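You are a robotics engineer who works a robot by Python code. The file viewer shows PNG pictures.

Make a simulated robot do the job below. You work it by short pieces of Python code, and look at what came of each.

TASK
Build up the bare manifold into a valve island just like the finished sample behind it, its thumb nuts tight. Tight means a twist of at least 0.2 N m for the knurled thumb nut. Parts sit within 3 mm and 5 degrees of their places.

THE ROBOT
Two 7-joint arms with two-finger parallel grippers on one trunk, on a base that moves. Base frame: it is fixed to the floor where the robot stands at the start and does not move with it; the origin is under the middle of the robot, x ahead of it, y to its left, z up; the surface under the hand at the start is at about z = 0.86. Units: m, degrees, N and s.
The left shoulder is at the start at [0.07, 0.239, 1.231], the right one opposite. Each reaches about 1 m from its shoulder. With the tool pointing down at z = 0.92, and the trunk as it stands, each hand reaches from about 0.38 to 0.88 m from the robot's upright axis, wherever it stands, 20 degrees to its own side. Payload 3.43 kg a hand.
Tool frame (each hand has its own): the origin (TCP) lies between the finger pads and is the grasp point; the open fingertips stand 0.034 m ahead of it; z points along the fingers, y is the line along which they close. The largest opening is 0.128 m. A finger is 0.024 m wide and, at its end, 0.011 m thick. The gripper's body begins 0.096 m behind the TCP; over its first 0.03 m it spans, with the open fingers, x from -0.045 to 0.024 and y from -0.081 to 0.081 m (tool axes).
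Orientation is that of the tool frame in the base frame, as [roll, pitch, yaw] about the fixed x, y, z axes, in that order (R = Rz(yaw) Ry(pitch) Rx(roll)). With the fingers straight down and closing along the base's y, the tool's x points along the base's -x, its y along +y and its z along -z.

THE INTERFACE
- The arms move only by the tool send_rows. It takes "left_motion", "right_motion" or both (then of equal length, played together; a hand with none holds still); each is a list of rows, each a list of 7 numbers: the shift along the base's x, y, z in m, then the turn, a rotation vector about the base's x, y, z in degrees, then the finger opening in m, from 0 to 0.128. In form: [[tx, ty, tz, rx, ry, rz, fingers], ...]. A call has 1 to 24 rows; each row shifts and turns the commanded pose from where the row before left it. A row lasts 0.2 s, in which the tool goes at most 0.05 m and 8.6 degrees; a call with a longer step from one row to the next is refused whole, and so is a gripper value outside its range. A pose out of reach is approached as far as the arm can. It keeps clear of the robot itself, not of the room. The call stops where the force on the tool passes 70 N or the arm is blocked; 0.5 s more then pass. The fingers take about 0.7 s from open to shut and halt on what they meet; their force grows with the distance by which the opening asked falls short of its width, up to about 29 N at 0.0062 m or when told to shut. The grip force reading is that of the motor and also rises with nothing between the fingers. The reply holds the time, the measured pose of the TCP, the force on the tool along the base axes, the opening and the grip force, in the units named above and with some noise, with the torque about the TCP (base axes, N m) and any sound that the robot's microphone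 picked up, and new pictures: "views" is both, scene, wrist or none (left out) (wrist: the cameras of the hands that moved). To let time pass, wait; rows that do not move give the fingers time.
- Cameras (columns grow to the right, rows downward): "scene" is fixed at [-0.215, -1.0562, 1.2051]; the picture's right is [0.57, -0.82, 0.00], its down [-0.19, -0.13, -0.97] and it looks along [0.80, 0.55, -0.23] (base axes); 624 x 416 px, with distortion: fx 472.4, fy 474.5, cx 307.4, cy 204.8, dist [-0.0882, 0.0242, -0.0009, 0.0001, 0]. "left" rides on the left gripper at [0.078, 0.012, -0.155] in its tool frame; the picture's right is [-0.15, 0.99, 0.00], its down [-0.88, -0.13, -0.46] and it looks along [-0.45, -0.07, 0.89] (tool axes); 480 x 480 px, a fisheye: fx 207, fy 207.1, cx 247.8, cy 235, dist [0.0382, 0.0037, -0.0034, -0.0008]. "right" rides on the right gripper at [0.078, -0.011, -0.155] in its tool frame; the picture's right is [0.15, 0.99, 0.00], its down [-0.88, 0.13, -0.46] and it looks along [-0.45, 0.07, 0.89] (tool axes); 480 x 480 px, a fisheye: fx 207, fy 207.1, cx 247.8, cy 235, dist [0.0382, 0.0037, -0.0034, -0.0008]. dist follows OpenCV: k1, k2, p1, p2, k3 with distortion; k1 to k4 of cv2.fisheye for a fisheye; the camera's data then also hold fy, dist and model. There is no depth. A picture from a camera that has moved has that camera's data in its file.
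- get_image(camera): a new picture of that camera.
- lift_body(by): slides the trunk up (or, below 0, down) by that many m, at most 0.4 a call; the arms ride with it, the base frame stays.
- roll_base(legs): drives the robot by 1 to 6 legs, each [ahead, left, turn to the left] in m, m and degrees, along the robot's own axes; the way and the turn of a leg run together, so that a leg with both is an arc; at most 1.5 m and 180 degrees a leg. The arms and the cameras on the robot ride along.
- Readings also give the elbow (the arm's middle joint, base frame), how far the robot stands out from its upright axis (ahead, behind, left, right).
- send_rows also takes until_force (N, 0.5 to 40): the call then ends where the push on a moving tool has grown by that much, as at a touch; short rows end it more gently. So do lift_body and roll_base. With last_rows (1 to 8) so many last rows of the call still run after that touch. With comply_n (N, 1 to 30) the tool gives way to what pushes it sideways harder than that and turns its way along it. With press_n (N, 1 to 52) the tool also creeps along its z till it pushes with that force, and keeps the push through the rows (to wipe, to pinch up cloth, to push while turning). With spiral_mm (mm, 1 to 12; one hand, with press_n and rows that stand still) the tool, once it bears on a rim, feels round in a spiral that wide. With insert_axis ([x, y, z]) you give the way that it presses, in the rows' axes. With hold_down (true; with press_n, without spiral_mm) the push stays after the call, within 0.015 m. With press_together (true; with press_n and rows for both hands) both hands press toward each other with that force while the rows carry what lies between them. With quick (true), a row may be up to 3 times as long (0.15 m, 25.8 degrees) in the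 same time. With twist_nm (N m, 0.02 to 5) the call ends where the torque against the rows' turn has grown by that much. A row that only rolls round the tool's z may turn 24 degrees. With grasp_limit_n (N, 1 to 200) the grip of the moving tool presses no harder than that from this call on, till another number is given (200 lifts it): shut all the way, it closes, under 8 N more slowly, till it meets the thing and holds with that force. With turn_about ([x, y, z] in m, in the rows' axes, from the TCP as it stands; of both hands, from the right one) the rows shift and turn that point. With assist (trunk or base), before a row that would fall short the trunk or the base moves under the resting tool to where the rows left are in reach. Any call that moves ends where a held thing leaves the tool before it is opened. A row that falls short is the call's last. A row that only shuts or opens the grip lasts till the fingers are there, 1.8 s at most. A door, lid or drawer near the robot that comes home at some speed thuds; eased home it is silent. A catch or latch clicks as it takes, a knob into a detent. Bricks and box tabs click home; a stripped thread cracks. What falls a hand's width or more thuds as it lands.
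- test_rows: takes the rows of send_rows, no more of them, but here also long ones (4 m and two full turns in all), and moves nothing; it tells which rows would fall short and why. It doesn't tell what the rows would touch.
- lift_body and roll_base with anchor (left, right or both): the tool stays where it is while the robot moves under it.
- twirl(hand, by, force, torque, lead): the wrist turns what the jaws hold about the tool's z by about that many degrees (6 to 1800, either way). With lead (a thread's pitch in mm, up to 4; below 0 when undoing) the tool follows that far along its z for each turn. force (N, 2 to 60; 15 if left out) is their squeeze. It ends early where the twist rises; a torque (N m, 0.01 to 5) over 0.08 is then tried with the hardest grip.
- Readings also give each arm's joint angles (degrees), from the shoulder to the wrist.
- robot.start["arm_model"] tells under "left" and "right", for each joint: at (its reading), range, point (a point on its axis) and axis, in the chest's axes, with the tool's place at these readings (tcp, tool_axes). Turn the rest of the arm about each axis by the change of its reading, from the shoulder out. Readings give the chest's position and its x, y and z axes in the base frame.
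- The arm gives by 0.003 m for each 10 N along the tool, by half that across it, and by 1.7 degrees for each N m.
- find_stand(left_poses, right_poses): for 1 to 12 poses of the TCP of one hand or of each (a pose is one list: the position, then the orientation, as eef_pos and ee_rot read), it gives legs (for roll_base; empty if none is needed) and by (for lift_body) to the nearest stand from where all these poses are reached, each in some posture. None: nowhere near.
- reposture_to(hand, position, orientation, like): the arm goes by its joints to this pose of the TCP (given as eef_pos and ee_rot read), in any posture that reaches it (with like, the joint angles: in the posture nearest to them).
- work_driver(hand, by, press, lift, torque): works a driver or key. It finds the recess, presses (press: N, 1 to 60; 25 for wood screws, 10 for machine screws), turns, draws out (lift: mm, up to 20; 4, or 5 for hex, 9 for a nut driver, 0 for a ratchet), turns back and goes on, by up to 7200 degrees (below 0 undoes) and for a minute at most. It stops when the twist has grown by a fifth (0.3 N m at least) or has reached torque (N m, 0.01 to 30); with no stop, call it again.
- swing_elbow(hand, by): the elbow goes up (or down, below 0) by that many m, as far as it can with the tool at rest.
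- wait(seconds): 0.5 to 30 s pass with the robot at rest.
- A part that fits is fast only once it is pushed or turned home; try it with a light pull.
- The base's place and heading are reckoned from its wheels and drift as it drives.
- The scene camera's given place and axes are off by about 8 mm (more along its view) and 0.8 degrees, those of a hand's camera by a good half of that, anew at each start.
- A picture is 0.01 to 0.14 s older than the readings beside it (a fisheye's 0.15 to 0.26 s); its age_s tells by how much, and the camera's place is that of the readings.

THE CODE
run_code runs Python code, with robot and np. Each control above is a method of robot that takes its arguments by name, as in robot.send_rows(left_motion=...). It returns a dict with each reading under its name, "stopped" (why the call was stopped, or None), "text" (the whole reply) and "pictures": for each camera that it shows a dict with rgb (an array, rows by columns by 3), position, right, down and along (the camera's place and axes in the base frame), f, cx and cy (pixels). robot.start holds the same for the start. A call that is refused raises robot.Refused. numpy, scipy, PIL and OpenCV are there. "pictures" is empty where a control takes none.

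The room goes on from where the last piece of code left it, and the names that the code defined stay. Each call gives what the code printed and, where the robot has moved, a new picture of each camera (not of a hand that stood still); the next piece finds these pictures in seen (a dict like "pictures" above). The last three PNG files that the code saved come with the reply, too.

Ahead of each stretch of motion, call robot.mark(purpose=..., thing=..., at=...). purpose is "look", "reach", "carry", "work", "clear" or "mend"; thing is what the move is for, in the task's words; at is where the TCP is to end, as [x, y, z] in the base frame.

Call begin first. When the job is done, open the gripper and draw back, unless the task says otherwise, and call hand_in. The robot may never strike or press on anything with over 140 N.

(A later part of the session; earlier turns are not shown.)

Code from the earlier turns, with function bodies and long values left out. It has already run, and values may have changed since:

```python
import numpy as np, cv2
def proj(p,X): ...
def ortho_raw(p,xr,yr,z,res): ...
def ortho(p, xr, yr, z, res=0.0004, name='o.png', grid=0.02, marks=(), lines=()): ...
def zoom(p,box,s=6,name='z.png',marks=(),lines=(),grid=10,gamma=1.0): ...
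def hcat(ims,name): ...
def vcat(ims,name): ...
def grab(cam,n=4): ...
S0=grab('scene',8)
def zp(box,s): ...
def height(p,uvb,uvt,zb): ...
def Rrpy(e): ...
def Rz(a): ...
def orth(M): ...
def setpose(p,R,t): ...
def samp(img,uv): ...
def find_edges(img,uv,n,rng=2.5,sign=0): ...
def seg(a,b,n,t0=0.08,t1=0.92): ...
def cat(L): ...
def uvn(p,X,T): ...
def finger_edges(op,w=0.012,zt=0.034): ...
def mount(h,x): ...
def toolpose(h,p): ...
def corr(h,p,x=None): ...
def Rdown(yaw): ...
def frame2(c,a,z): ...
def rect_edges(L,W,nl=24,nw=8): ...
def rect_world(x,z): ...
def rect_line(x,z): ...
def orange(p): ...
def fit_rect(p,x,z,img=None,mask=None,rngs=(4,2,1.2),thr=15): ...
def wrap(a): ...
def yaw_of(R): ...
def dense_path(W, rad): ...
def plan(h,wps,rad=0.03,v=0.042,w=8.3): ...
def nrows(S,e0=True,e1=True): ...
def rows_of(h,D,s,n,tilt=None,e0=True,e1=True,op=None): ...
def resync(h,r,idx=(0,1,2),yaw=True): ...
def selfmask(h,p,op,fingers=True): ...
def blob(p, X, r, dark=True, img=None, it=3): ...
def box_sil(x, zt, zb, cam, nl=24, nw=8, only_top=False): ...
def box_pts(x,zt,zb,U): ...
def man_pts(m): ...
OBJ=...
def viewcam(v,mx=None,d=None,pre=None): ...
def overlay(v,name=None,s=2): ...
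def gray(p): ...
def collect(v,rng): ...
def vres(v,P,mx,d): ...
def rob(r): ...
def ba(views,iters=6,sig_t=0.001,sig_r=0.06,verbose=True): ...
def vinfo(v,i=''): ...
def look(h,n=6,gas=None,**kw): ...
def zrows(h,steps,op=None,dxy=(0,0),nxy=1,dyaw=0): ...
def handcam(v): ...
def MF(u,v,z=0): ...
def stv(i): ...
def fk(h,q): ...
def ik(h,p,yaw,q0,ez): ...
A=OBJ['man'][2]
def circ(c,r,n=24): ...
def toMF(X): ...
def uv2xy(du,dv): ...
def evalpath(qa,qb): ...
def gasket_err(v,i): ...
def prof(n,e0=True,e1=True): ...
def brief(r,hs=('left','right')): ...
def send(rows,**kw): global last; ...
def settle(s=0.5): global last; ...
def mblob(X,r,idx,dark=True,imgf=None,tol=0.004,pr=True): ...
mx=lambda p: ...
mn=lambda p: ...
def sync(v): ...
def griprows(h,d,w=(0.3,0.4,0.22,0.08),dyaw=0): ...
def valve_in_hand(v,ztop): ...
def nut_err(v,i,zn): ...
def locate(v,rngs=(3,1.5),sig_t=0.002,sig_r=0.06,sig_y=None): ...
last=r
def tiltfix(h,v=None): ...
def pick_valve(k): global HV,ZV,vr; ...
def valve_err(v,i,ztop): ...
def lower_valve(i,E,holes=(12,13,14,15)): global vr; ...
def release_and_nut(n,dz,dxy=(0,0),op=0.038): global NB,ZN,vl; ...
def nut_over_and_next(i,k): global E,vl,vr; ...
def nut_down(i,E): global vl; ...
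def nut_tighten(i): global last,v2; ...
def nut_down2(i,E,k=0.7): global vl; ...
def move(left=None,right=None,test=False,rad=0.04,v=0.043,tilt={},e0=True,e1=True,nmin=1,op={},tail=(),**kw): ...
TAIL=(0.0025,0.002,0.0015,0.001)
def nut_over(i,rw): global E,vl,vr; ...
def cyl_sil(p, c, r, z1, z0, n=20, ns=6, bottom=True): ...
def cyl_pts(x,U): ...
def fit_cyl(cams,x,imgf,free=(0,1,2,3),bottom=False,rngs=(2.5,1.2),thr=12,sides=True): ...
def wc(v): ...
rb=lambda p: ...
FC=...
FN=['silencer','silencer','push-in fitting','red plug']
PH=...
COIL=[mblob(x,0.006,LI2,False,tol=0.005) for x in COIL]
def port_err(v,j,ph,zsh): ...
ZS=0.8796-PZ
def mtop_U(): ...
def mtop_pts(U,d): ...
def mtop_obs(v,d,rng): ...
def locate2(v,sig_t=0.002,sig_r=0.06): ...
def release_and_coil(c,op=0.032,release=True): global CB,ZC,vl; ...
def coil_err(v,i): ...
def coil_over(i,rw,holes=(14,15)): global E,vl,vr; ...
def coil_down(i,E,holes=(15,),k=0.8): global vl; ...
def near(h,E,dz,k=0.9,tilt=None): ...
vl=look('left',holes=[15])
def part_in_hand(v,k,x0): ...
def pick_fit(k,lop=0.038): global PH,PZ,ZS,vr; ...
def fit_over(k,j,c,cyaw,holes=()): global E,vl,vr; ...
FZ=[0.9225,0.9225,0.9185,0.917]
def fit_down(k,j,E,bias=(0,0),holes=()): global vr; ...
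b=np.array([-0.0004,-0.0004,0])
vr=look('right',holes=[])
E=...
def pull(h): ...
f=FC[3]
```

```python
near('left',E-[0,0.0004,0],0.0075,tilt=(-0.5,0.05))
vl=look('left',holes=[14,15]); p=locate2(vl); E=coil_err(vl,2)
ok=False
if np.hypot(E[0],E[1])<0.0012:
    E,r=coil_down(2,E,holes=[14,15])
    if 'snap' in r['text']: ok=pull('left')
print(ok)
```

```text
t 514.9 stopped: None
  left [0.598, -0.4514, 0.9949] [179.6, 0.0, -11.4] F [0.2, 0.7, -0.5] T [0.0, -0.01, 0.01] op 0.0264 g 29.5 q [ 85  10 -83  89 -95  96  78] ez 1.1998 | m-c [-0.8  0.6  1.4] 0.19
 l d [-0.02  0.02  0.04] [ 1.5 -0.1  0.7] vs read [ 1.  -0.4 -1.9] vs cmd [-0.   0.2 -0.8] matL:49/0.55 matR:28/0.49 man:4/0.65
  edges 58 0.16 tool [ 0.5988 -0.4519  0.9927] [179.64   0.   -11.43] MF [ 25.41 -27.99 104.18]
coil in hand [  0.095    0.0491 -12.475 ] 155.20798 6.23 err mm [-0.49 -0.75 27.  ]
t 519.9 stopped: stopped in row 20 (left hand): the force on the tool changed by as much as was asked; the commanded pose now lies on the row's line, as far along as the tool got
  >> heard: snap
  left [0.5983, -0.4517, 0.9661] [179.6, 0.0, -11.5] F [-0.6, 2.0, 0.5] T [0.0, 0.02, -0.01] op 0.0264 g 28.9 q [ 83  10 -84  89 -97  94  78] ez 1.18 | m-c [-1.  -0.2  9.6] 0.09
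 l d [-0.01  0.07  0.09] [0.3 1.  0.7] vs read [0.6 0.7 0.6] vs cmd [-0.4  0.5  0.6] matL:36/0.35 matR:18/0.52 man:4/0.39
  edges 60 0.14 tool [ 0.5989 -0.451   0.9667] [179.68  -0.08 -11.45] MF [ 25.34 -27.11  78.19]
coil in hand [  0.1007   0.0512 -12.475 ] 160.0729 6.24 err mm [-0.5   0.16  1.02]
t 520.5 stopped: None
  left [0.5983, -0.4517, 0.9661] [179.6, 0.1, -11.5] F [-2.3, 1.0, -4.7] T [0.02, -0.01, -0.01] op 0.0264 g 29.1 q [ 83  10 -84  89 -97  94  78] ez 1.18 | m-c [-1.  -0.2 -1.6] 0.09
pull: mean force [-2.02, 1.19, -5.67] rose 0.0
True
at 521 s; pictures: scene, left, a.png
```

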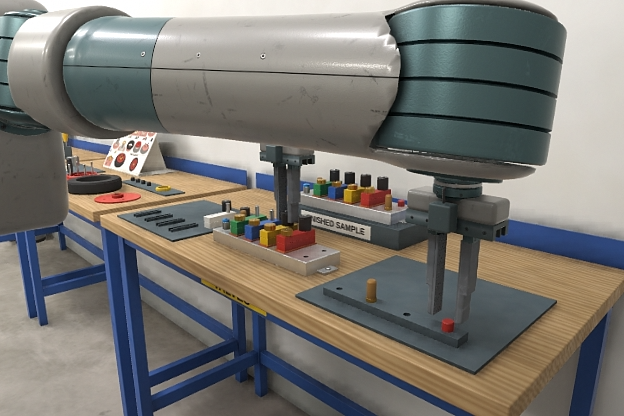

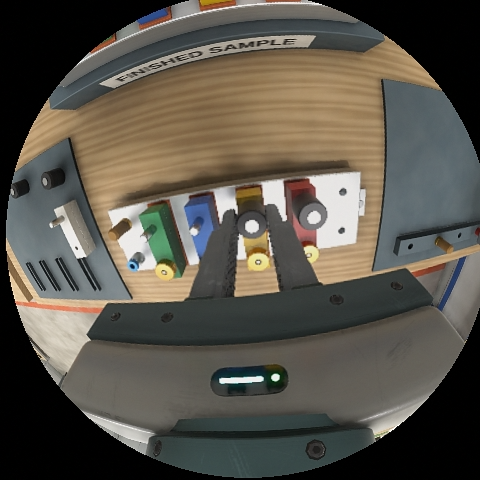

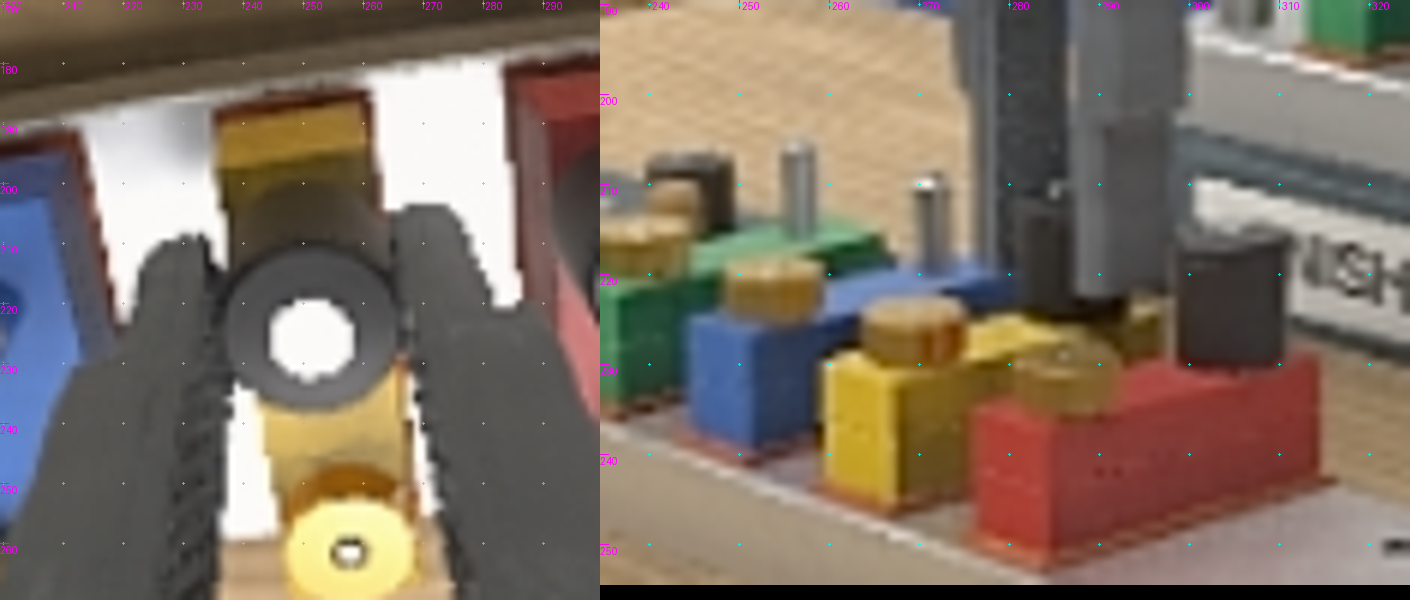

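```python
FZ[3]=0.9165
pick_fit(3)
fit_over(3,15,COIL[1],360+A)
```

```text
r d [-0.    0.02  0.03] [-1.2 -0.   0.5] vs read [ 0.4  1.3 -0.4] vs cmd [0.7 1.6 2.5] matR:54/0.61
  tool [ 0.4033 -0.8813  0.9345] [-179.93   -0.11  -11.53] MF [ -79.73 -488.     45.92]
cyl [ 402.82 -882.72    8.22  891.97  879.57] n 52 med 0.11
off [0.1846 0.2165]
t 523.2 stopped: None
  right [0.4011, -0.8823, 0.9161] [-179.8, 0.0, -11.5] F [-0.4, 1.1, -0.2] T [-0.01, 0.01, -0.01] op 0.0154 g 28.9 q [ 76  78 -85 111 -96  82  33] ez 1.2088 | m-c [-1.   2.1  2.1] 0.09
  left [0.5985, -0.4516, 0.9662] [179.6, 0.1, -11.5] F [-0.4, 0.7, -0.4] T [0.0, 0.03, 0.01] op 0.038 g 0.0 q [ 83  10 -84  89 -97  94  78] ez 1.1832 | m-c [-0.8 -0.1 -1.5] 0.09
 r d [-0.03  0.03 -0.02] [-0.7  0.8  0. ] vs read [ 1.4 -0.6  0.4] vs cmd [0.4 1.5 2.4] matR:52/0.64
  tool [ 0.4025 -0.8829  0.9165] [-179.81    0.03  -11.56] MF [ -80.2  -489.68   27.97]
expected in hand [  0.1443  -0.0975 -24.5287]
cyl [  0.62   0.47   8.31 -24.53 -36.93] n 36 med 0.21
 l d [-0.02  0.06  0.09] [0.3 1.  0.6] vs read [0.6 0.7 0.6] vs cmd [-0.3  0.7 -0.9] matL:35/0.30 matR:18/0.51
  edges 58 0.17 tool [ 0.5991 -0.4509  0.9668] [179.67  -0.06 -11.44] MF [ 25.47 -26.97  78.27]
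t 528.6 stopped: None
  left [0.7863, -0.083, 0.9353] [-180.0, -0.2, -11.4] F [0.7, -0.3, 0.2] T [0.02, 0.03, -0.03] op 0.0404 g 0.1 q [ 80  42 -81  74 -98  90  31] ez 1.1782 | m-c [ 1.4 -1.1  0.3] 0.19
  right [0.575, -0.5618, 0.9454] [-179.9, 0.0, -11.5] F [0.0, -0.5, -0.9] T [0.01, -0.03, -0.04] op 0.0154 g 29.2 q [ 81  34 -84 103 -97  92  69] ez 1.1786 | m-c [-1.2 -0.2 -1. ] 0.09
 r d [0.03 0.02 0.02] [-1.3  0.5  0.2] vs read [ 1.1  0.3 -0.2] vs cmd [-0.1 -0.1 -1.2] matL:8/0.54 matR:38/0.38
  edges 43 0.19 tool [ 0.5761 -0.5616  0.9452] [-179.94    0.05  -11.54] MF [  25.24 -140.1    56.69]
cyl [  0.95   0.25   8.   -24.53 -36.93] n 27 med 0.16
stem tip err mm [-0.17 -0.04  9.8 ]
at 529 s; pictures: scene, right, left, a.png
```

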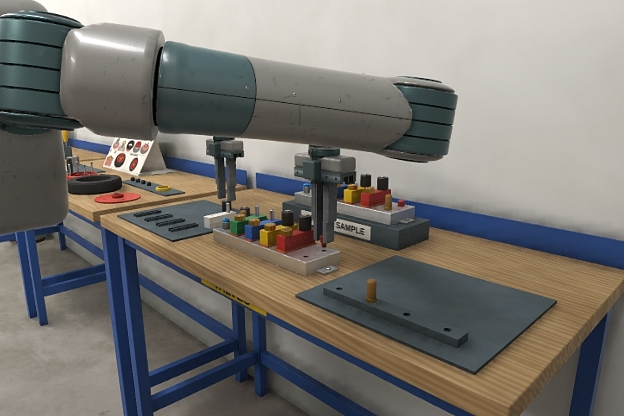

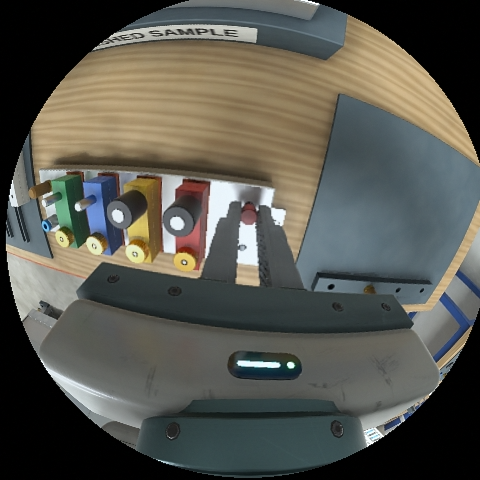

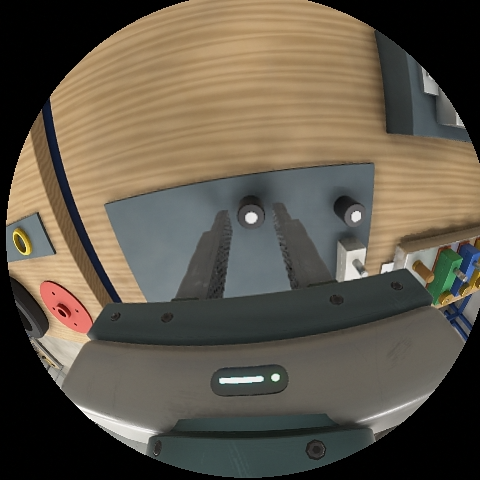

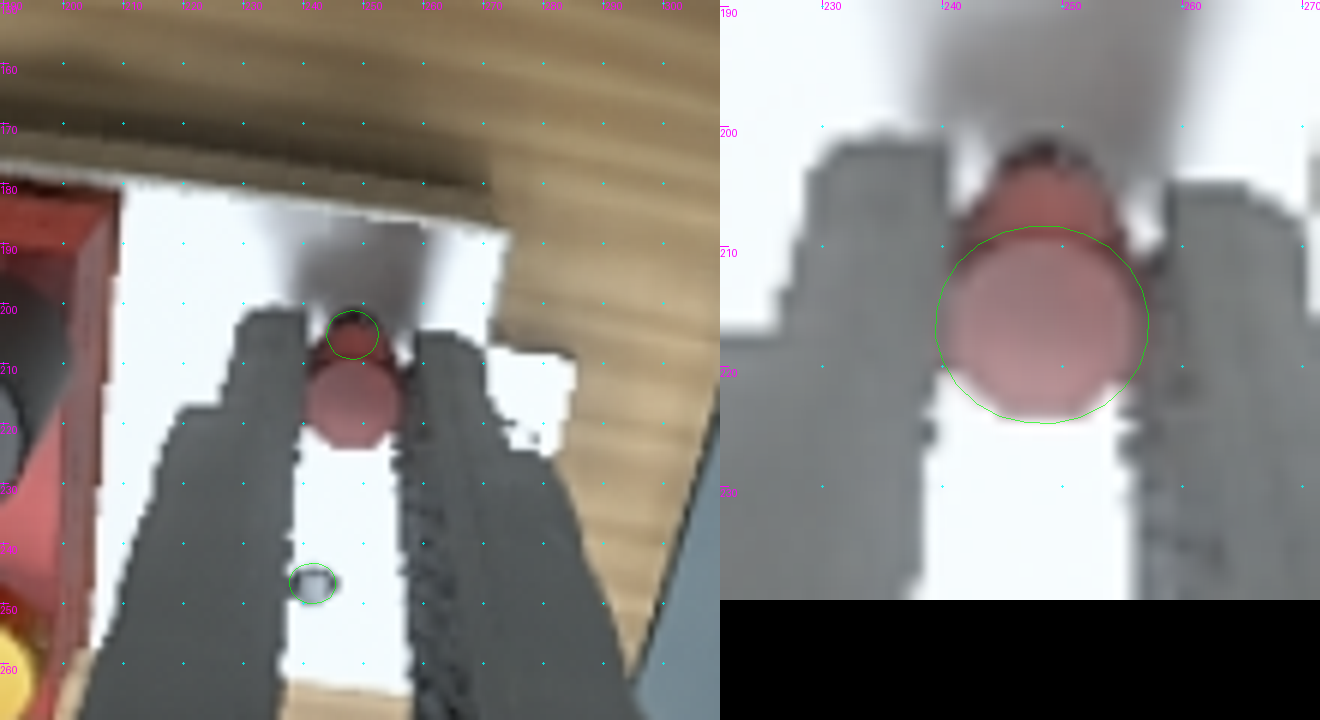

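```python
E,r=fit_down(3,15,E,(-0.0003,-0.0001))
ok='snap' in r['text'] and pull('right'); print(ok)
```

```text
t 533.8 stopped: stopped in row 21 (right hand): the force on the tool changed by as much as was asked; the commanded pose now lies on the row's line, as far along as the tool got
  >> heard: snap
  right [0.5766, -0.5615, 0.9265] [180.0, -0.2, -11.3] F [-0.3, 2.1, -0.6] T [0.09, 0.06, -0.01] op 0.0154 g 29.1 q [ 80  34 -85 103 -99  91  69] ez 1.1665 | m-c [0.5 0.1 6.3] 0.29
 r d [0.04 0.03 0.  ] [-0.9 -0.2  0.3] vs read [-0.6 -0.2  0.3] vs cmd [-0.1 -0.1  0.3] matL:5/0.81 matR:35/0.36
  edges 43 0.19 tool [ 0.576  -0.5617  0.9268] [179.82  -0.1  -11.54] MF [  25.18 -140.17   38.26]
stem tip err mm [-0.1  -0.32 -8.63]
t 534.5 stopped: None
  right [0.5766, -0.5615, 0.9265] [180.0, -0.2, -11.3] F [-1.4, 0.5, -1.4] T [0.07, 0.05, -0.01] op 0.0154 g 29.2 q [ 80  34 -85 103 -99  91  69] ez 1.1673 | m-c [ 0.5  0.1 -1.2] 0.29
pull: mean force [-0.84, 0.81, -0.49] rose 0.0
False
at 535 s; pictures: scene, right, a.png
```

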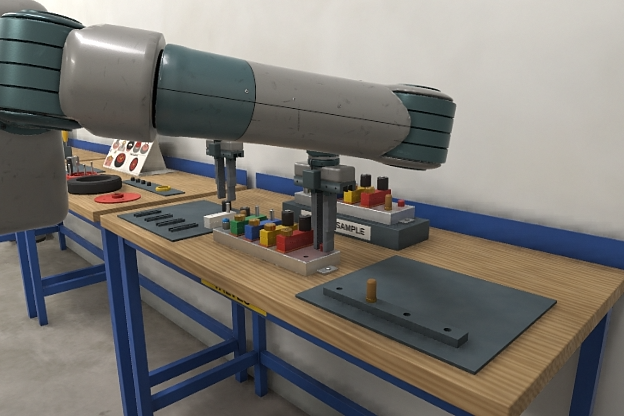

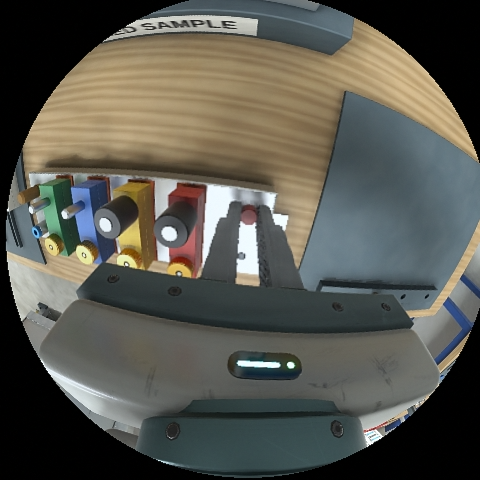

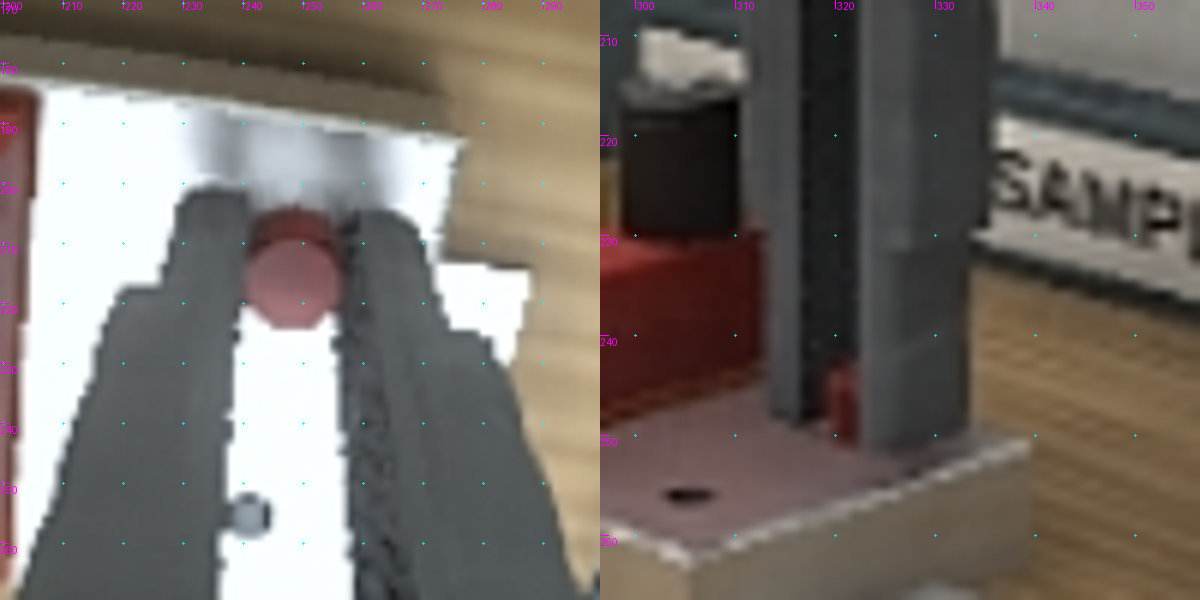

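```python
ok=pull('right'); print(ok)
vr=look('right',holes=[]); pr=locate2(vr); E=port_err(vr,15,PH,ZS)
```

```text
t 535.7 stopped: None
  right [0.5766, -0.5615, 0.9265] [179.9, -0.2, -11.3] F [0.4, 0.5, -4.9] T [0.06, 0.02, -0.01] op 0.0154 g 29.4 q [ 80  34 -85 103 -99  91  69] ez 1.1665 | m-c [ 0.5  0.1 -2.4] 0.29
pull: mean force [0.97, -0.15, -6.26] rose 0.0
True
 r d [ 0.05 -0.01 -0.02] [-0.9 -0.1  0.4] vs read [-0.6 -0.1  0.3] vs cmd [-0.1 -0.  -2.1] matL:5/0.34 matR:35/0.47
  edges 43 0.18 tool [ 0.576  -0.5616  0.9268] [179.79  -0.18 -11.57] MF [  25.13 -140.09   38.32]
stem tip err mm [-0.08 -0.26 -8.58]
at 536 s; pictures: scene
```

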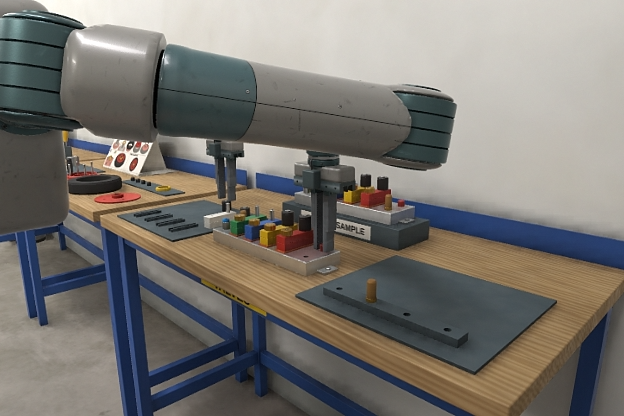

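```python
def pull(h):
    z0=last[h+'_eef_pos'][2]; s=0.00085
    r=send(zrows(h,[s,s,0])); settle(); F=last[h+'_mean force']; dz=last[h+'_eef_pos'][2]-z0
    print('pull: mean force',F,'rose',round(dz*1000,1)); return F[2]<-1.8 and dz<0.0007
release_and_coil(COIL[1])
f=FC[1]
coil_over(1,[(None,None,0.99),(f[0],f[1],0.995,A,0.032),(None,None,0.945)],holes=[14])
zoom(viewcam(vl),(120,130,400,290),5,'b.png',marks=man_pts(OBJ['man'])[12:])
```

```text
l d [-0.   -0.02  0.01] [ 0.   0.1 -0. ] vs read [-1.2 -0.2  0.1] vs cmd [ 0.4 -1.6  0.3] matL:21/0.35
  tool [ 0.7853 -0.0835  0.9353] [179.97  -0.25 -11.51] MF [134.01 370.37  46.79]
coil [ 0.7836 -0.0823  0.8977] 157.79402 0.00598675275000799
t 538.8 stopped: None
  left [0.7844, -0.0824, 0.9106] [-180.0, -0.1, -11.4] F [0.0, 0.6, -1.6] T [0.02, -0.04, -0.01] op 0.0265 g 28.8 q [ 78  42 -81  74 -99  88  31] ez 1.164 | m-c [ 1.2 -1.7  0.9] 0.19
  right [0.5768, -0.5614, 0.9267] [179.9, -0.2, -11.3] F [-0.5, -0.5, 0.2] T [-0.01, -0.01, 0.0] op 0.0318 g 0.0 q [ 80  34 -85 103 -99  91  69] ez 1.1674 | m-c [ 0.7  0.2 -2.2] 0.29
 l d [-0.   -0.01 -0.  ] [0.  0.1 1. ] vs read [-0.9  0.4 -0. ] vs cmd [ 0.3 -1.3  0.9] matL:20/0.38
  tool [ 0.7835 -0.082   0.9106] [179.9   -0.22 -11.37] MF [132.   371.44  22.03]
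coil in hand [  0.2055   0.0924 -12.8601] 182.61075 0.006066767897502029
 r d [0.03 0.01 0.01] [-2.5  0.8  1.2] vs read [-0.7 -0.   0.3] vs cmd [ 0.   0.2 -1.9] matL:5/0.64 matR:35/0.42
  edges 50 0.23 tool [ 0.5761 -0.5614  0.927 ] [179.72  -0.22 -11.58] MF [  25.25 -139.89   38.49]
t 543.6 stopped: None
  left [0.6112, -0.3983, 1.0016] [-180.0, -0.1, -11.4] F [-0.2, -0.1, -0.4] T [0.01, 0.02, 0.0] op 0.0265 g 29.0 q [ 84  17 -81  94 -95  97  76] ez 1.1987 | m-c [ 0.9 -0.6  0.6] 0.19
  right [0.4314, -0.7463, 0.9486] [-179.8, 0.1, -11.3] F [-0.3, 0.3, -0.2] T [0.02, 0.01, -0.01] op 0.0318 g 0.1 q [ 77  66 -82 122 -96  89  56] ez 1.1938 | m-c [ 0.6 -0.2  3.6] 0.29
 l d [-0.12  0.08  0.08] [0.2 0.2 1.2] vs read [ 1.8  1.  -1.3] vs cmd [ 2.6  0.5 -0.8] matL:63/0.31 matR:15/0.41 man:2/0.33
  edges 60 0.14 tool [ 0.6129 -0.3973  1.0002] [179.94  -0.24 -11.42] MF [ 28.26  28.34 111.66]
coil in hand [  0.1761   0.0752 -12.8601] 158.59064 6.16 err mm [ 2.62  0.91 34.1 ]
at 544 s; pictures: scene, right, left, b.png
```

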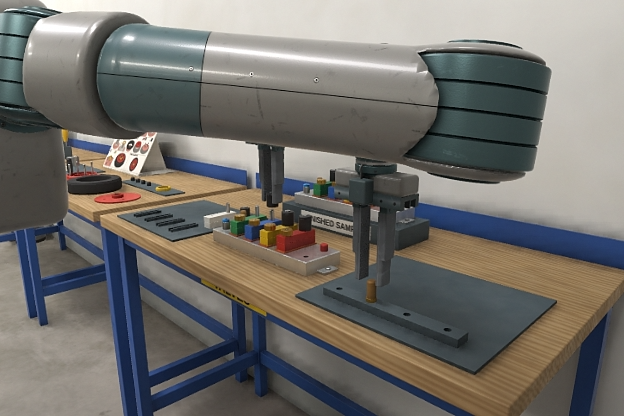

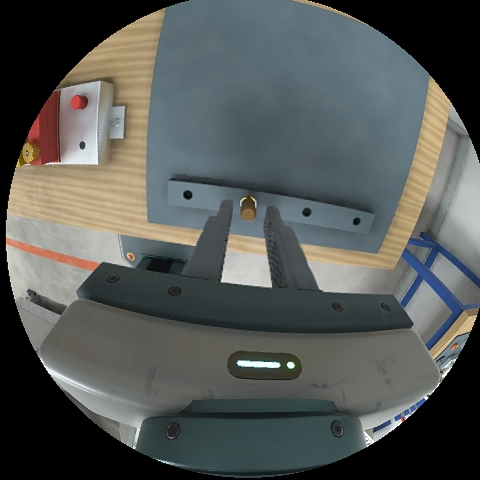

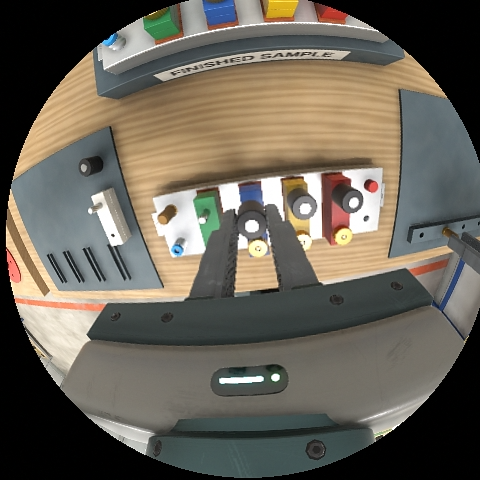

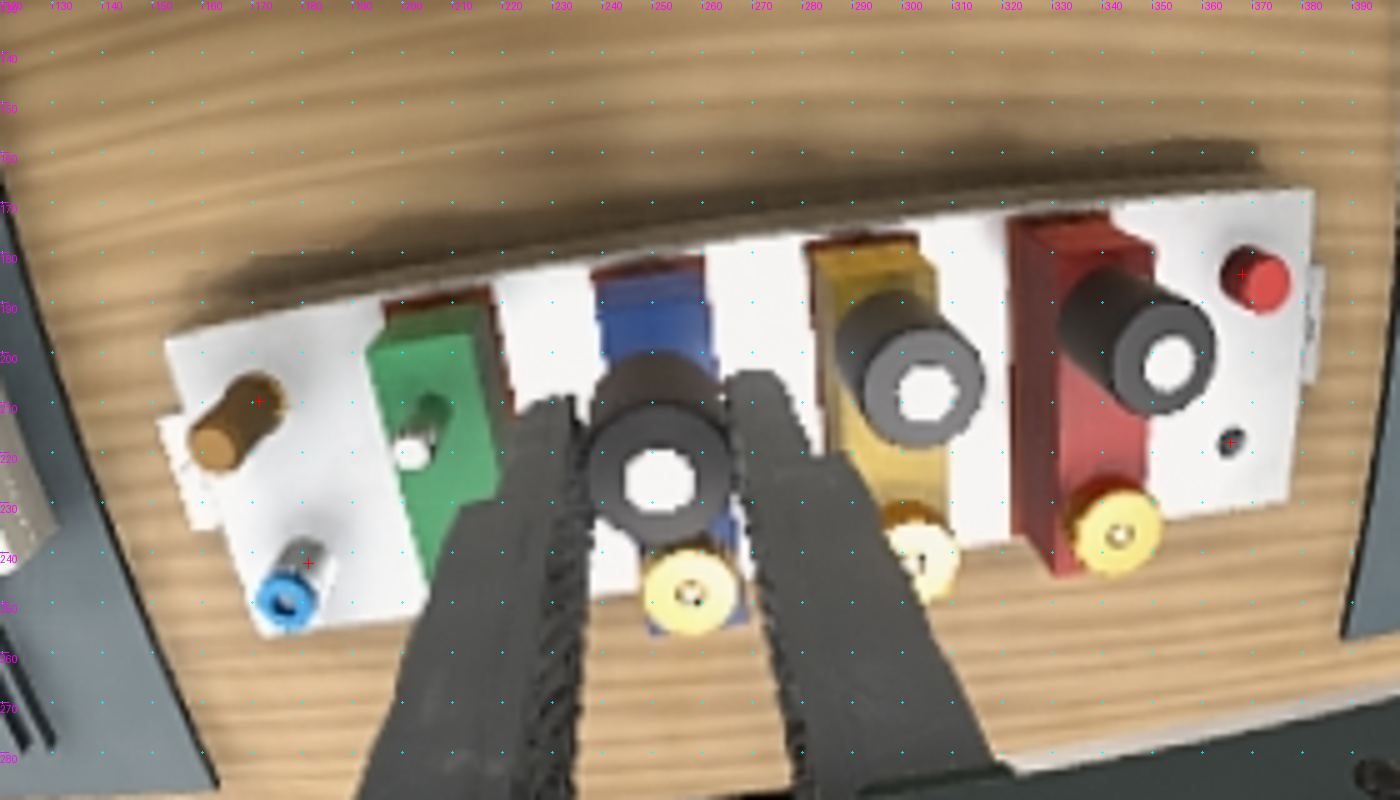

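```python
b=np.array([-0.0003,-0.0002,0])
near('left',E-b,0.006,k=0.8)
vl=look('left',holes=[14]); p=locate2(vl); E=coil_err(vl,1)
ok=False
if np.hypot(*(E-b)[:2])<0.0012:
    E,r=coil_down(1,E-b,holes=[14])
    if 'snap' in r['text']: ok=pull('left')
print(ok)
```

```text
t 545.6 stopped: None
  left [0.6089, -0.3966, 0.9932] [-180.0, -0.1, -11.4] F [0.1, 0.6, -0.4] T [0.01, 0.0, -0.01] op 0.0265 g 29.0 q [ 84  17 -81  95 -96  97  76] ez 1.1944 | m-c [ 1.1  1.5 -1.8] 0.19
 l d [-0.02 -0.03 -0.04] [ 0.   0.9 -0.2] vs read [ 0.9 -0.5  0.7] vs cmd [ 2.   1.1 -1.2] matL:60/0.42 matR:14/0.42 man:2/0.72
  edges 61 0.17 tool [ 0.6099 -0.397   0.9938] [179.92  -0.22 -11.42] MF [ 25.23  27.97 105.24]
coil in hand [  0.1844   0.0722 -12.8601] 157.04727 6.16 err mm [-0.42  0.51 27.68]
t 550.4 stopped: stopped in row 19 (left hand): the force on the tool changed by as much as was asked; the commanded pose now lies on the row's line, as far along as the tool got
  >> heard: snap
  left [0.6097, -0.3973, 0.9673] [-180.0, -0.1, -11.4] F [-1.5, 1.5, 0.6] T [-0.01, 0.02, 0.0] op 0.0265 g 28.7 q [ 82  17 -83  94 -98  95  76] ez 1.1812 | m-c [ 1.9  1.4 10. ] 0.19
 l d [-0.08  0.02 -0.02] [0.1 1.  0.2] vs read [-0.2 -0.5  0.2] vs cmd [1.6 0.9 0.2] matL:40/0.37 matR:13/0.43 man:2/0.92
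  edges 62 0.12 tool [ 0.6095 -0.3978  0.9675] [179.92  -0.26 -11.44] MF [24.97 27.14 78.97]
coil in hand [  0.1833   0.0678 -12.8601] 153.16685 6.16 err mm [-0.64 -0.33  1.41]
t 551.0 stopped: None
  left [0.6097, -0.3973, 0.9673] [-180.0, -0.1, -11.4] F [-2.1, 2.0, -3.9] T [-0.01, -0.04, -0.01] op 0.0265 g 28.8 q [ 82  17 -83  94 -98  95  76] ez 1.1812 | m-c [ 1.9  1.4 -1.7] 0.19
pull: mean force [-1.86, 1.48, -5.59] rose 0.0
True
at 552 s; pictures: scene, left, a.png
```

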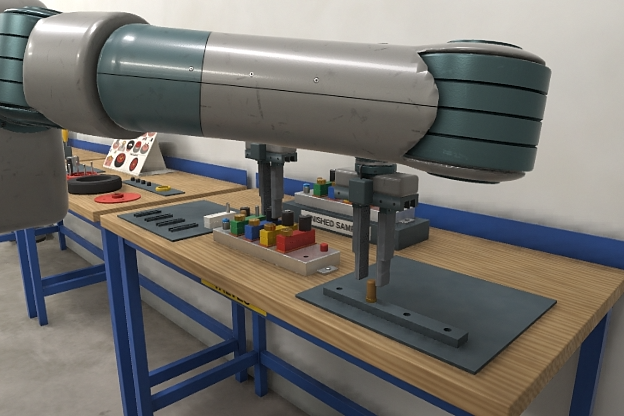

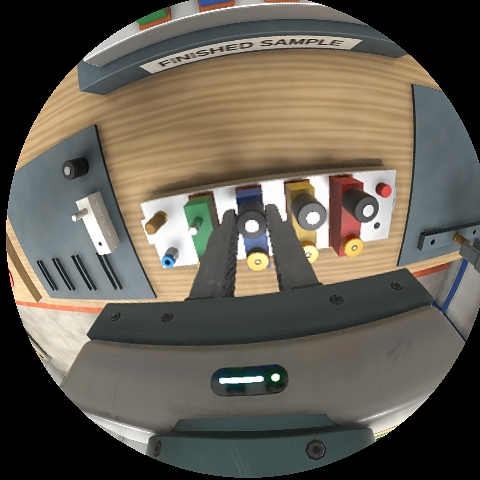

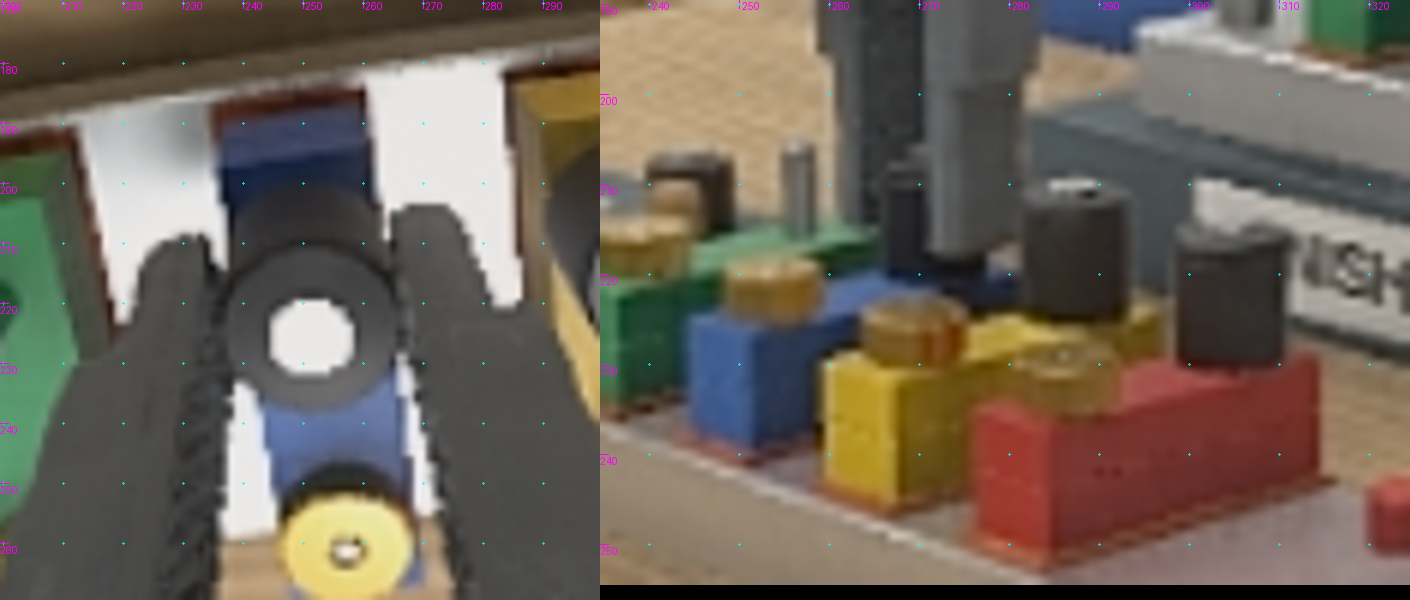

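```python
pick_fit(1)
fit_over(1,14,COIL[0],360+A)
```

```text
r d [0.01 0.01 0.05] [-1.3 -0.3  0.9] vs read [-0.5 -0.5 -0.6] vs cmd [-0.1 -0.3  2.8] matR:54/0.39
  tool [ 0.4307 -0.7464  0.9478] [-179.89    0.23  -11.54] MF [ -80.02 -350.29   59.29]
cyl [ 430.81 -745.91    7.71  912.5   888.  ] n 32 med 0.16
off [0.0391 0.1735]
t 553.7 stopped: None
  right [0.4296, -0.7455, 0.9221] [-179.8, 0.2, -11.3] F [0.0, -0.4, -1.0] T [-0.01, 0.01, 0.01] op 0.0146 g 29.2 q [ 74  66 -83 122 -99  87  56] ez 1.1823 | m-c [-1.3  0.2  2.4] 0.29
  left [0.6097, -0.3972, 0.9674] [-180.0, -0.1, -11.4] F [-0.2, 0.2, -0.5] T [0.0, 0.01, -0.01] op 0.038 g 0.0 q [ 82  17 -83  94 -98  95  76] ez 1.1812 | m-c [ 1.9  1.5 -1.6] 0.19
 r d [-0.02 -0.02  0.01] [-1.  -0.8  0.2] vs read [-0.1 -0.1  0.4] vs cmd [-1.3  0.   2.8] matR:52/0.43
  tool [ 0.4295 -0.7456  0.9225] [-179.86    0.27  -11.57] MF [ -81.31 -349.79   33.94]
expected in hand [ 1.335  -0.2196 -9.9603]
cyl [ -0.17   0.37   6.61  -9.97 -34.47] n 12 med 0.02
 l d [-0.07  0.01 -0.03] [0.1 0.9 0.1] vs read [-0.3 -0.6  0.2] vs cmd [ 1.6  0.9 -1.4] matL:41/0.42 matR:14/0.51
  edges 60 0.15 tool [ 0.6094 -0.3978  0.9676] [179.95  -0.24 -11.46] MF [24.96 27.11 79.04]
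t 558.4 stopped: None
  left [0.7497, -0.187, 0.935] [179.9, 0.1, -12.0] F [0.0, 0.0, -0.5] T [0.02, 0.0, -0.01] op 0.0406 g 0.0 q [ 79  36 -81  81 -99  91  44] ez 1.1721 | m-c [0.3 1.  0. ] -0.41
  right [0.5265, -0.552, 0.951] [-179.9, -0.2, -11.4] F [0.2, 0.7, -0.9] T [-0.03, 0.01, 0.01] op 0.0146 g 28.9 q [ 80  37 -83 113 -98  94  76] ez 1.1719 | m-c [ 0.4 -0.7 -1.4] 0.19
 r d [-0.02  0.04  0.09] [-1.3  1.7 -0.6] vs read [0.8 1.6 0.6] vs cmd [ 1.2  0.7 -0.7] matL:7/0.60 matR:51/0.55
  edges 45 0.1 tool [ 0.5273 -0.5505  0.9516] [179.97  -0.14 -11.5 ] MF [ -24.78 -139.03   63.1 ]
no fit
stem tip err mm [ 1.16  0.94 10.23]
at 559 s; pictures: scene, right, left, a.png
```

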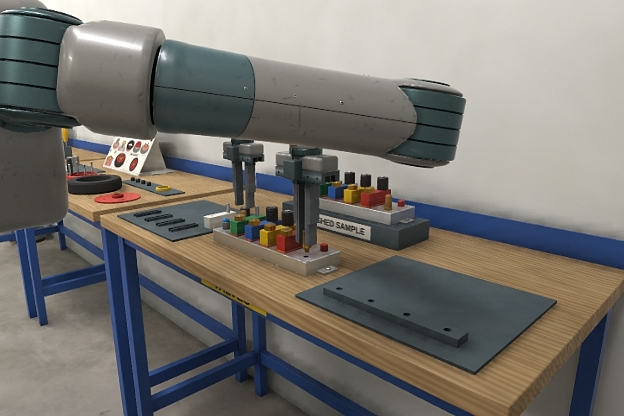

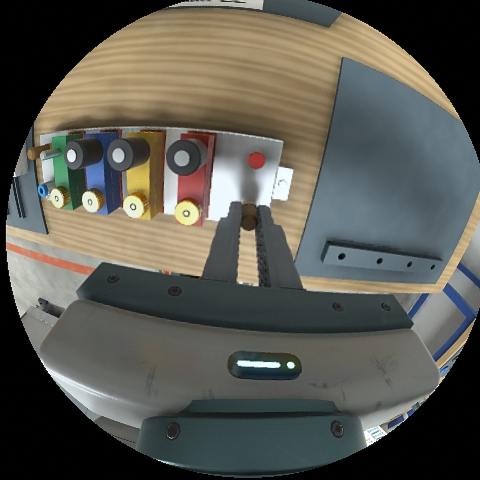

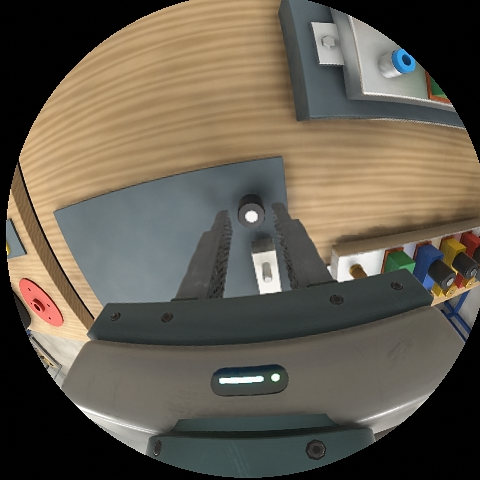

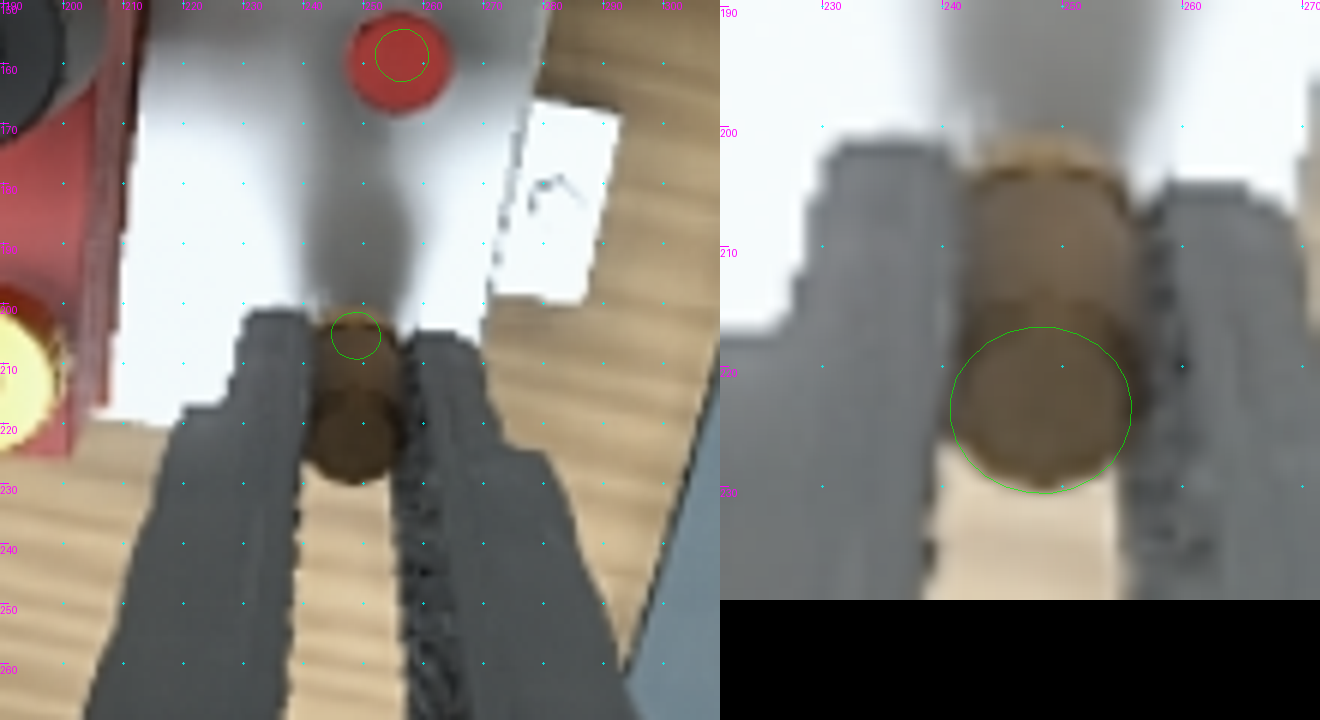

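```python
PH[0]=0.0012; PH[2]=0.0074; E=port_err(vr,14,PH,ZS)
b=np.array([-0.0002,-0.0002,0])
near('right',E-b,0.007,k=0.85)
vr=look('right',holes=[]); pr=locate2(vr); E=port_err(vr,14,PH,ZS)
ok=False
if np.hypot(*(E-b)[:2])<0.0012:
    E,r=fit_down(1,14,E,b)
    if 'snap' in r['text']: ok=pull('right')
print(ok)
```

```text
stem tip err mm [ 2.53  0.94 10.23]
t 559.9 stopped: None
  right [0.5257, -0.5508, 0.9456] [-179.9, -0.2, -11.4] F [0.3, -0.6, -0.6] T [-0.03, -0.02, -0.02] op 0.0146 g 28.8 q [ 79  37 -84 114 -98  93  76] ez 1.17 | m-c [2.1 1.  0.2] 0.19
 r d [-0.09  0.    0.05] [-1.3  0.9  0.5] vs read [-0.6  1.  -0.5] vs cmd [ 1.5  1.9 -0.2] matL:6/0.50 matR:48/0.63
  edges 42 0.15 tool [ 0.5251 -0.5498  0.9452] [179.99  -0.11 -11.5 ] MF [ -27.05 -138.77   56.64]
stem tip err mm [0.23 1.23 3.77]
False
at 560 s; pictures: scene, right
```

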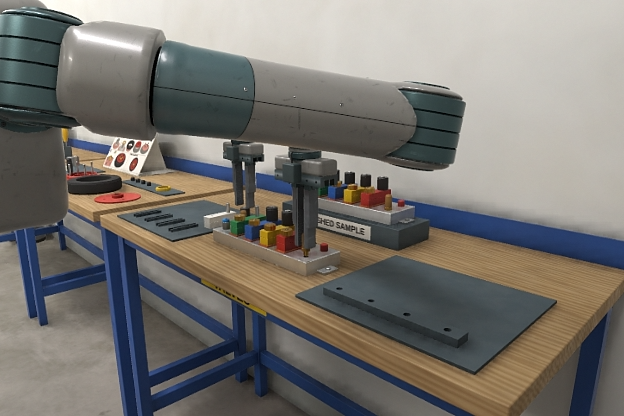

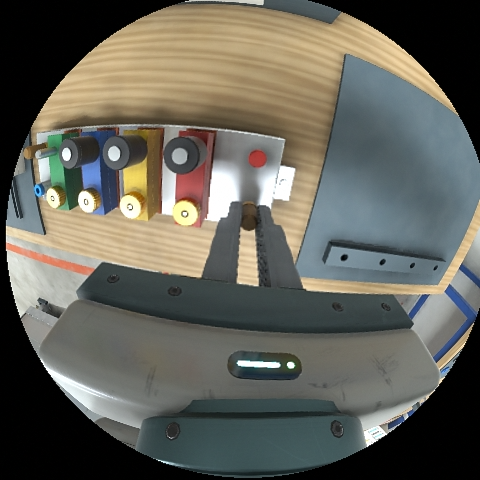

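```python
E,r=fit_down(1,14,E,b)
ok='snap' in r['text'] and pull('right'); print(ok)
```

```text
t 564.1 stopped: stopped in row 16 (right hand): the force on the tool changed by as much as was asked; the commanded pose now lies on the row's line, as far along as the tool got
  >> heard: snap
  right [0.5242, -0.551, 0.9325] [179.9, -0.1, -11.4] F [0.8, 2.1, -0.6] T [0.06, -0.02, 0.01] op 0.0146 g 28.9 q [  78   37  -84  113 -100   92   76] ez 1.162 | m-c [1.1 1.8 8.1] 0.19
 r d [-0.07  0.03  0.06] [-1.5  1.2  0.7] vs read [0.8 0.9 0. ] vs cmd [1.9 2.7 0. ] matL:4/0.81 matR:42/0.48
  edges 37 0.09 tool [ 0.525  -0.5501  0.9325] [179.89   0.1  -11.49] MF [ -27.15 -139.06   44.02]
stem tip err mm [-0.07  0.84 -8.85]
t 564.7 stopped: None
  right [0.5242, -0.551, 0.9325] [180.0, -0.1, -11.4] F [1.4, 3.7, -2.6] T [0.06, -0.04, 0.0] op 0.0146 g 29.0 q [  78   37  -84  113 -100   92   76] ez 1.1611 | m-c [ 1.1  1.8 -1.7] 0.19
pull: mean force [1.95, 3.8, -2.98] rose 0.0
True
at 565 s; pictures: scene, right, a.png
```

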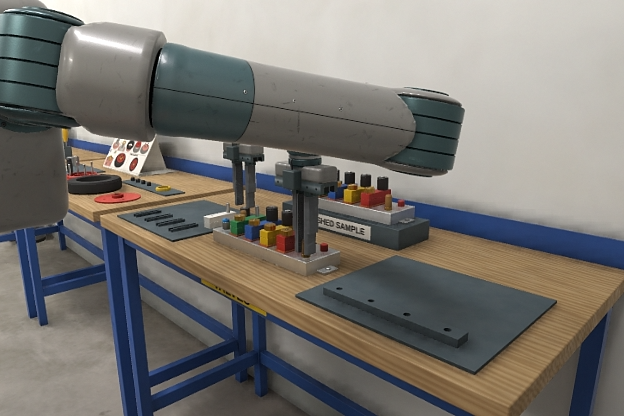

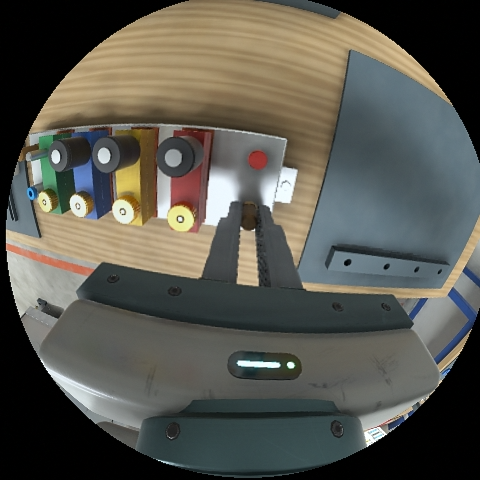

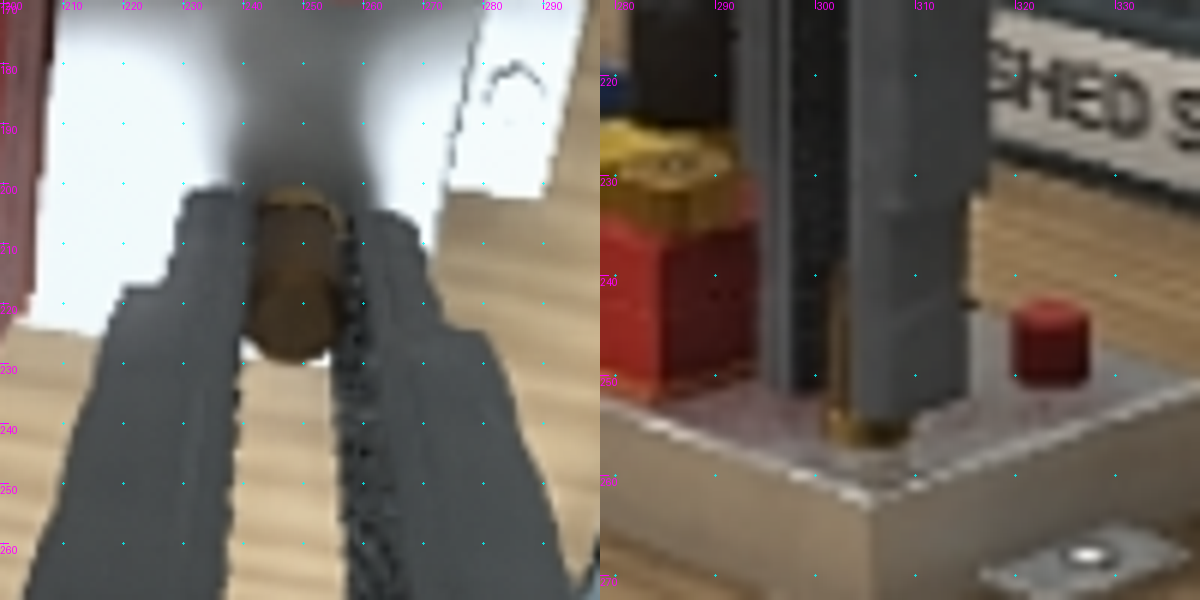

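```python
release_and_coil(COIL[0])
coil_over(0,[(None,None,1.01),(0.45,-0.83,1.08,A,0.09)],holes=[]) if False else None
assert 0.024<last['left_opening']<0.030 and last['right_opening']>0.028
t=MF(0.026-CB[0],stv(0)-CB[1])
robot.mark(purpose='carry',thing='coil',at=[float(t[0]),float(t[1]),0.967])
pl={'left':plan('left',[(None,None,1.025),(t[0],t[1],1.035,360+A),(None,None,1.001+sum(TAIL))],0.04,0.04),'right':plan('right',[(None,None,1.015),(0.45,-0.83,1.08,A,0.09)],0.04,0.04)}
n=max(nrows(s[-1]) for D,s in pl.values())
rows={'left':rows_of('left',*pl['left'],n,tiltfix('left',vl))+[[0,0,-a,0,0,0,0.0] for a in TAIL],'right':rows_of('right',*pl['right'],n+4)}
r=send(rows); settle()
vl=look('left',holes=[]); p=locate2(vl); E=coil_err(vl,0)
zoom(viewcam(vl),(150,130,430,290),5,'b.png',marks=man_pts(OBJ['man'])[12:])
```

```text
l d [ 0. -0.  0.] [0.3 1.2 0.6] vs read [-1.3 -1.1  0.3] vs cmd [-0.2  0.1  0.5] matL:18/0.21
  tool [ 0.7492 -0.1879  0.9355] [179.8   -0.   -12.04] MF [119.63 260.82  46.97]
coil [ 0.749  -0.1874  0.8977] 159.46638 0.006114872995645919
t 567.8 stopped: None
  left [0.749, -0.187, 0.9111] [179.9, 0.1, -12.1] F [0.2, -1.0, 0.4] T [0.04, -0.01, 0.02] op 0.0267 g 29.1 q [  77   35  -81   81 -100   89   44] ez 1.1548 | m-c [-0.2  0.5  1.6] -0.51
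  right [0.5239, -0.5506, 0.9326] [179.9, -0.1, -11.4] F [-0.8, -0.4, -0.3] T [-0.02, -0.01, 0.02] op 0.0314 g 0.0 q [  78   37  -84  113 -100   92   76] ez 1.1617 | m-c [ 0.8  2.2 -1.6] 0.19
 l d [ 0.   -0.01  0.01] [0.2 0.9 0.6] vs read [-0.1  0.  -0.1] vs cmd [-0.4  0.5  1.5] matL:19/0.31
  tool [ 0.7489 -0.187   0.911 ] [179.78  -0.05 -12.04] MF [119.17 261.68  22.42]
coil in hand [  0.4242  -0.004  -13.2519] 170.71677 0.00611188957356208
t 572.5 stopped: None
  left [0.6197, -0.3447, 1.0002] [-179.9, -0.1, -11.4] F [1.0, 0.0, -0.6] T [0.01, 0.0, -0.03] op 0.0267 g 29.0 q [ 83  24 -80  99 -95  99  74] ez 1.192 | m-c [-1.5 -0.9 -0.8] 0.19
  right [0.4502, -0.8299, 1.0806] [179.8, -0.1, -11.3] F [-0.7, 0.5, 0.5] T [0.02, 0.0, -0.02] op 0.0902 g 0.0 q [ 89  69 -75 110 -86 103  42] ez 1.2419 | m-c [0.2 0.1 0.6] 0.29
 l d [0.05 0.03 0.02] [-0.6  0.2  0.3] vs read [-0.1 -0.3 -0.1] vs cmd [-1.6 -1.3 -1. ] matL:70/0.51 matR:22/0.39
  edges 50 0.16 tool [ 0.6196 -0.345   1.    ] [-179.86   -0.15  -11.47] MF [ 24.27  80.84 111.49]
coil in hand [  0.3647  -0.023  -13.2519] 157.51047 6.17 err mm [-1.24 -1.47 33.54]
at 573 s; pictures: scene, right, left, b.png
```

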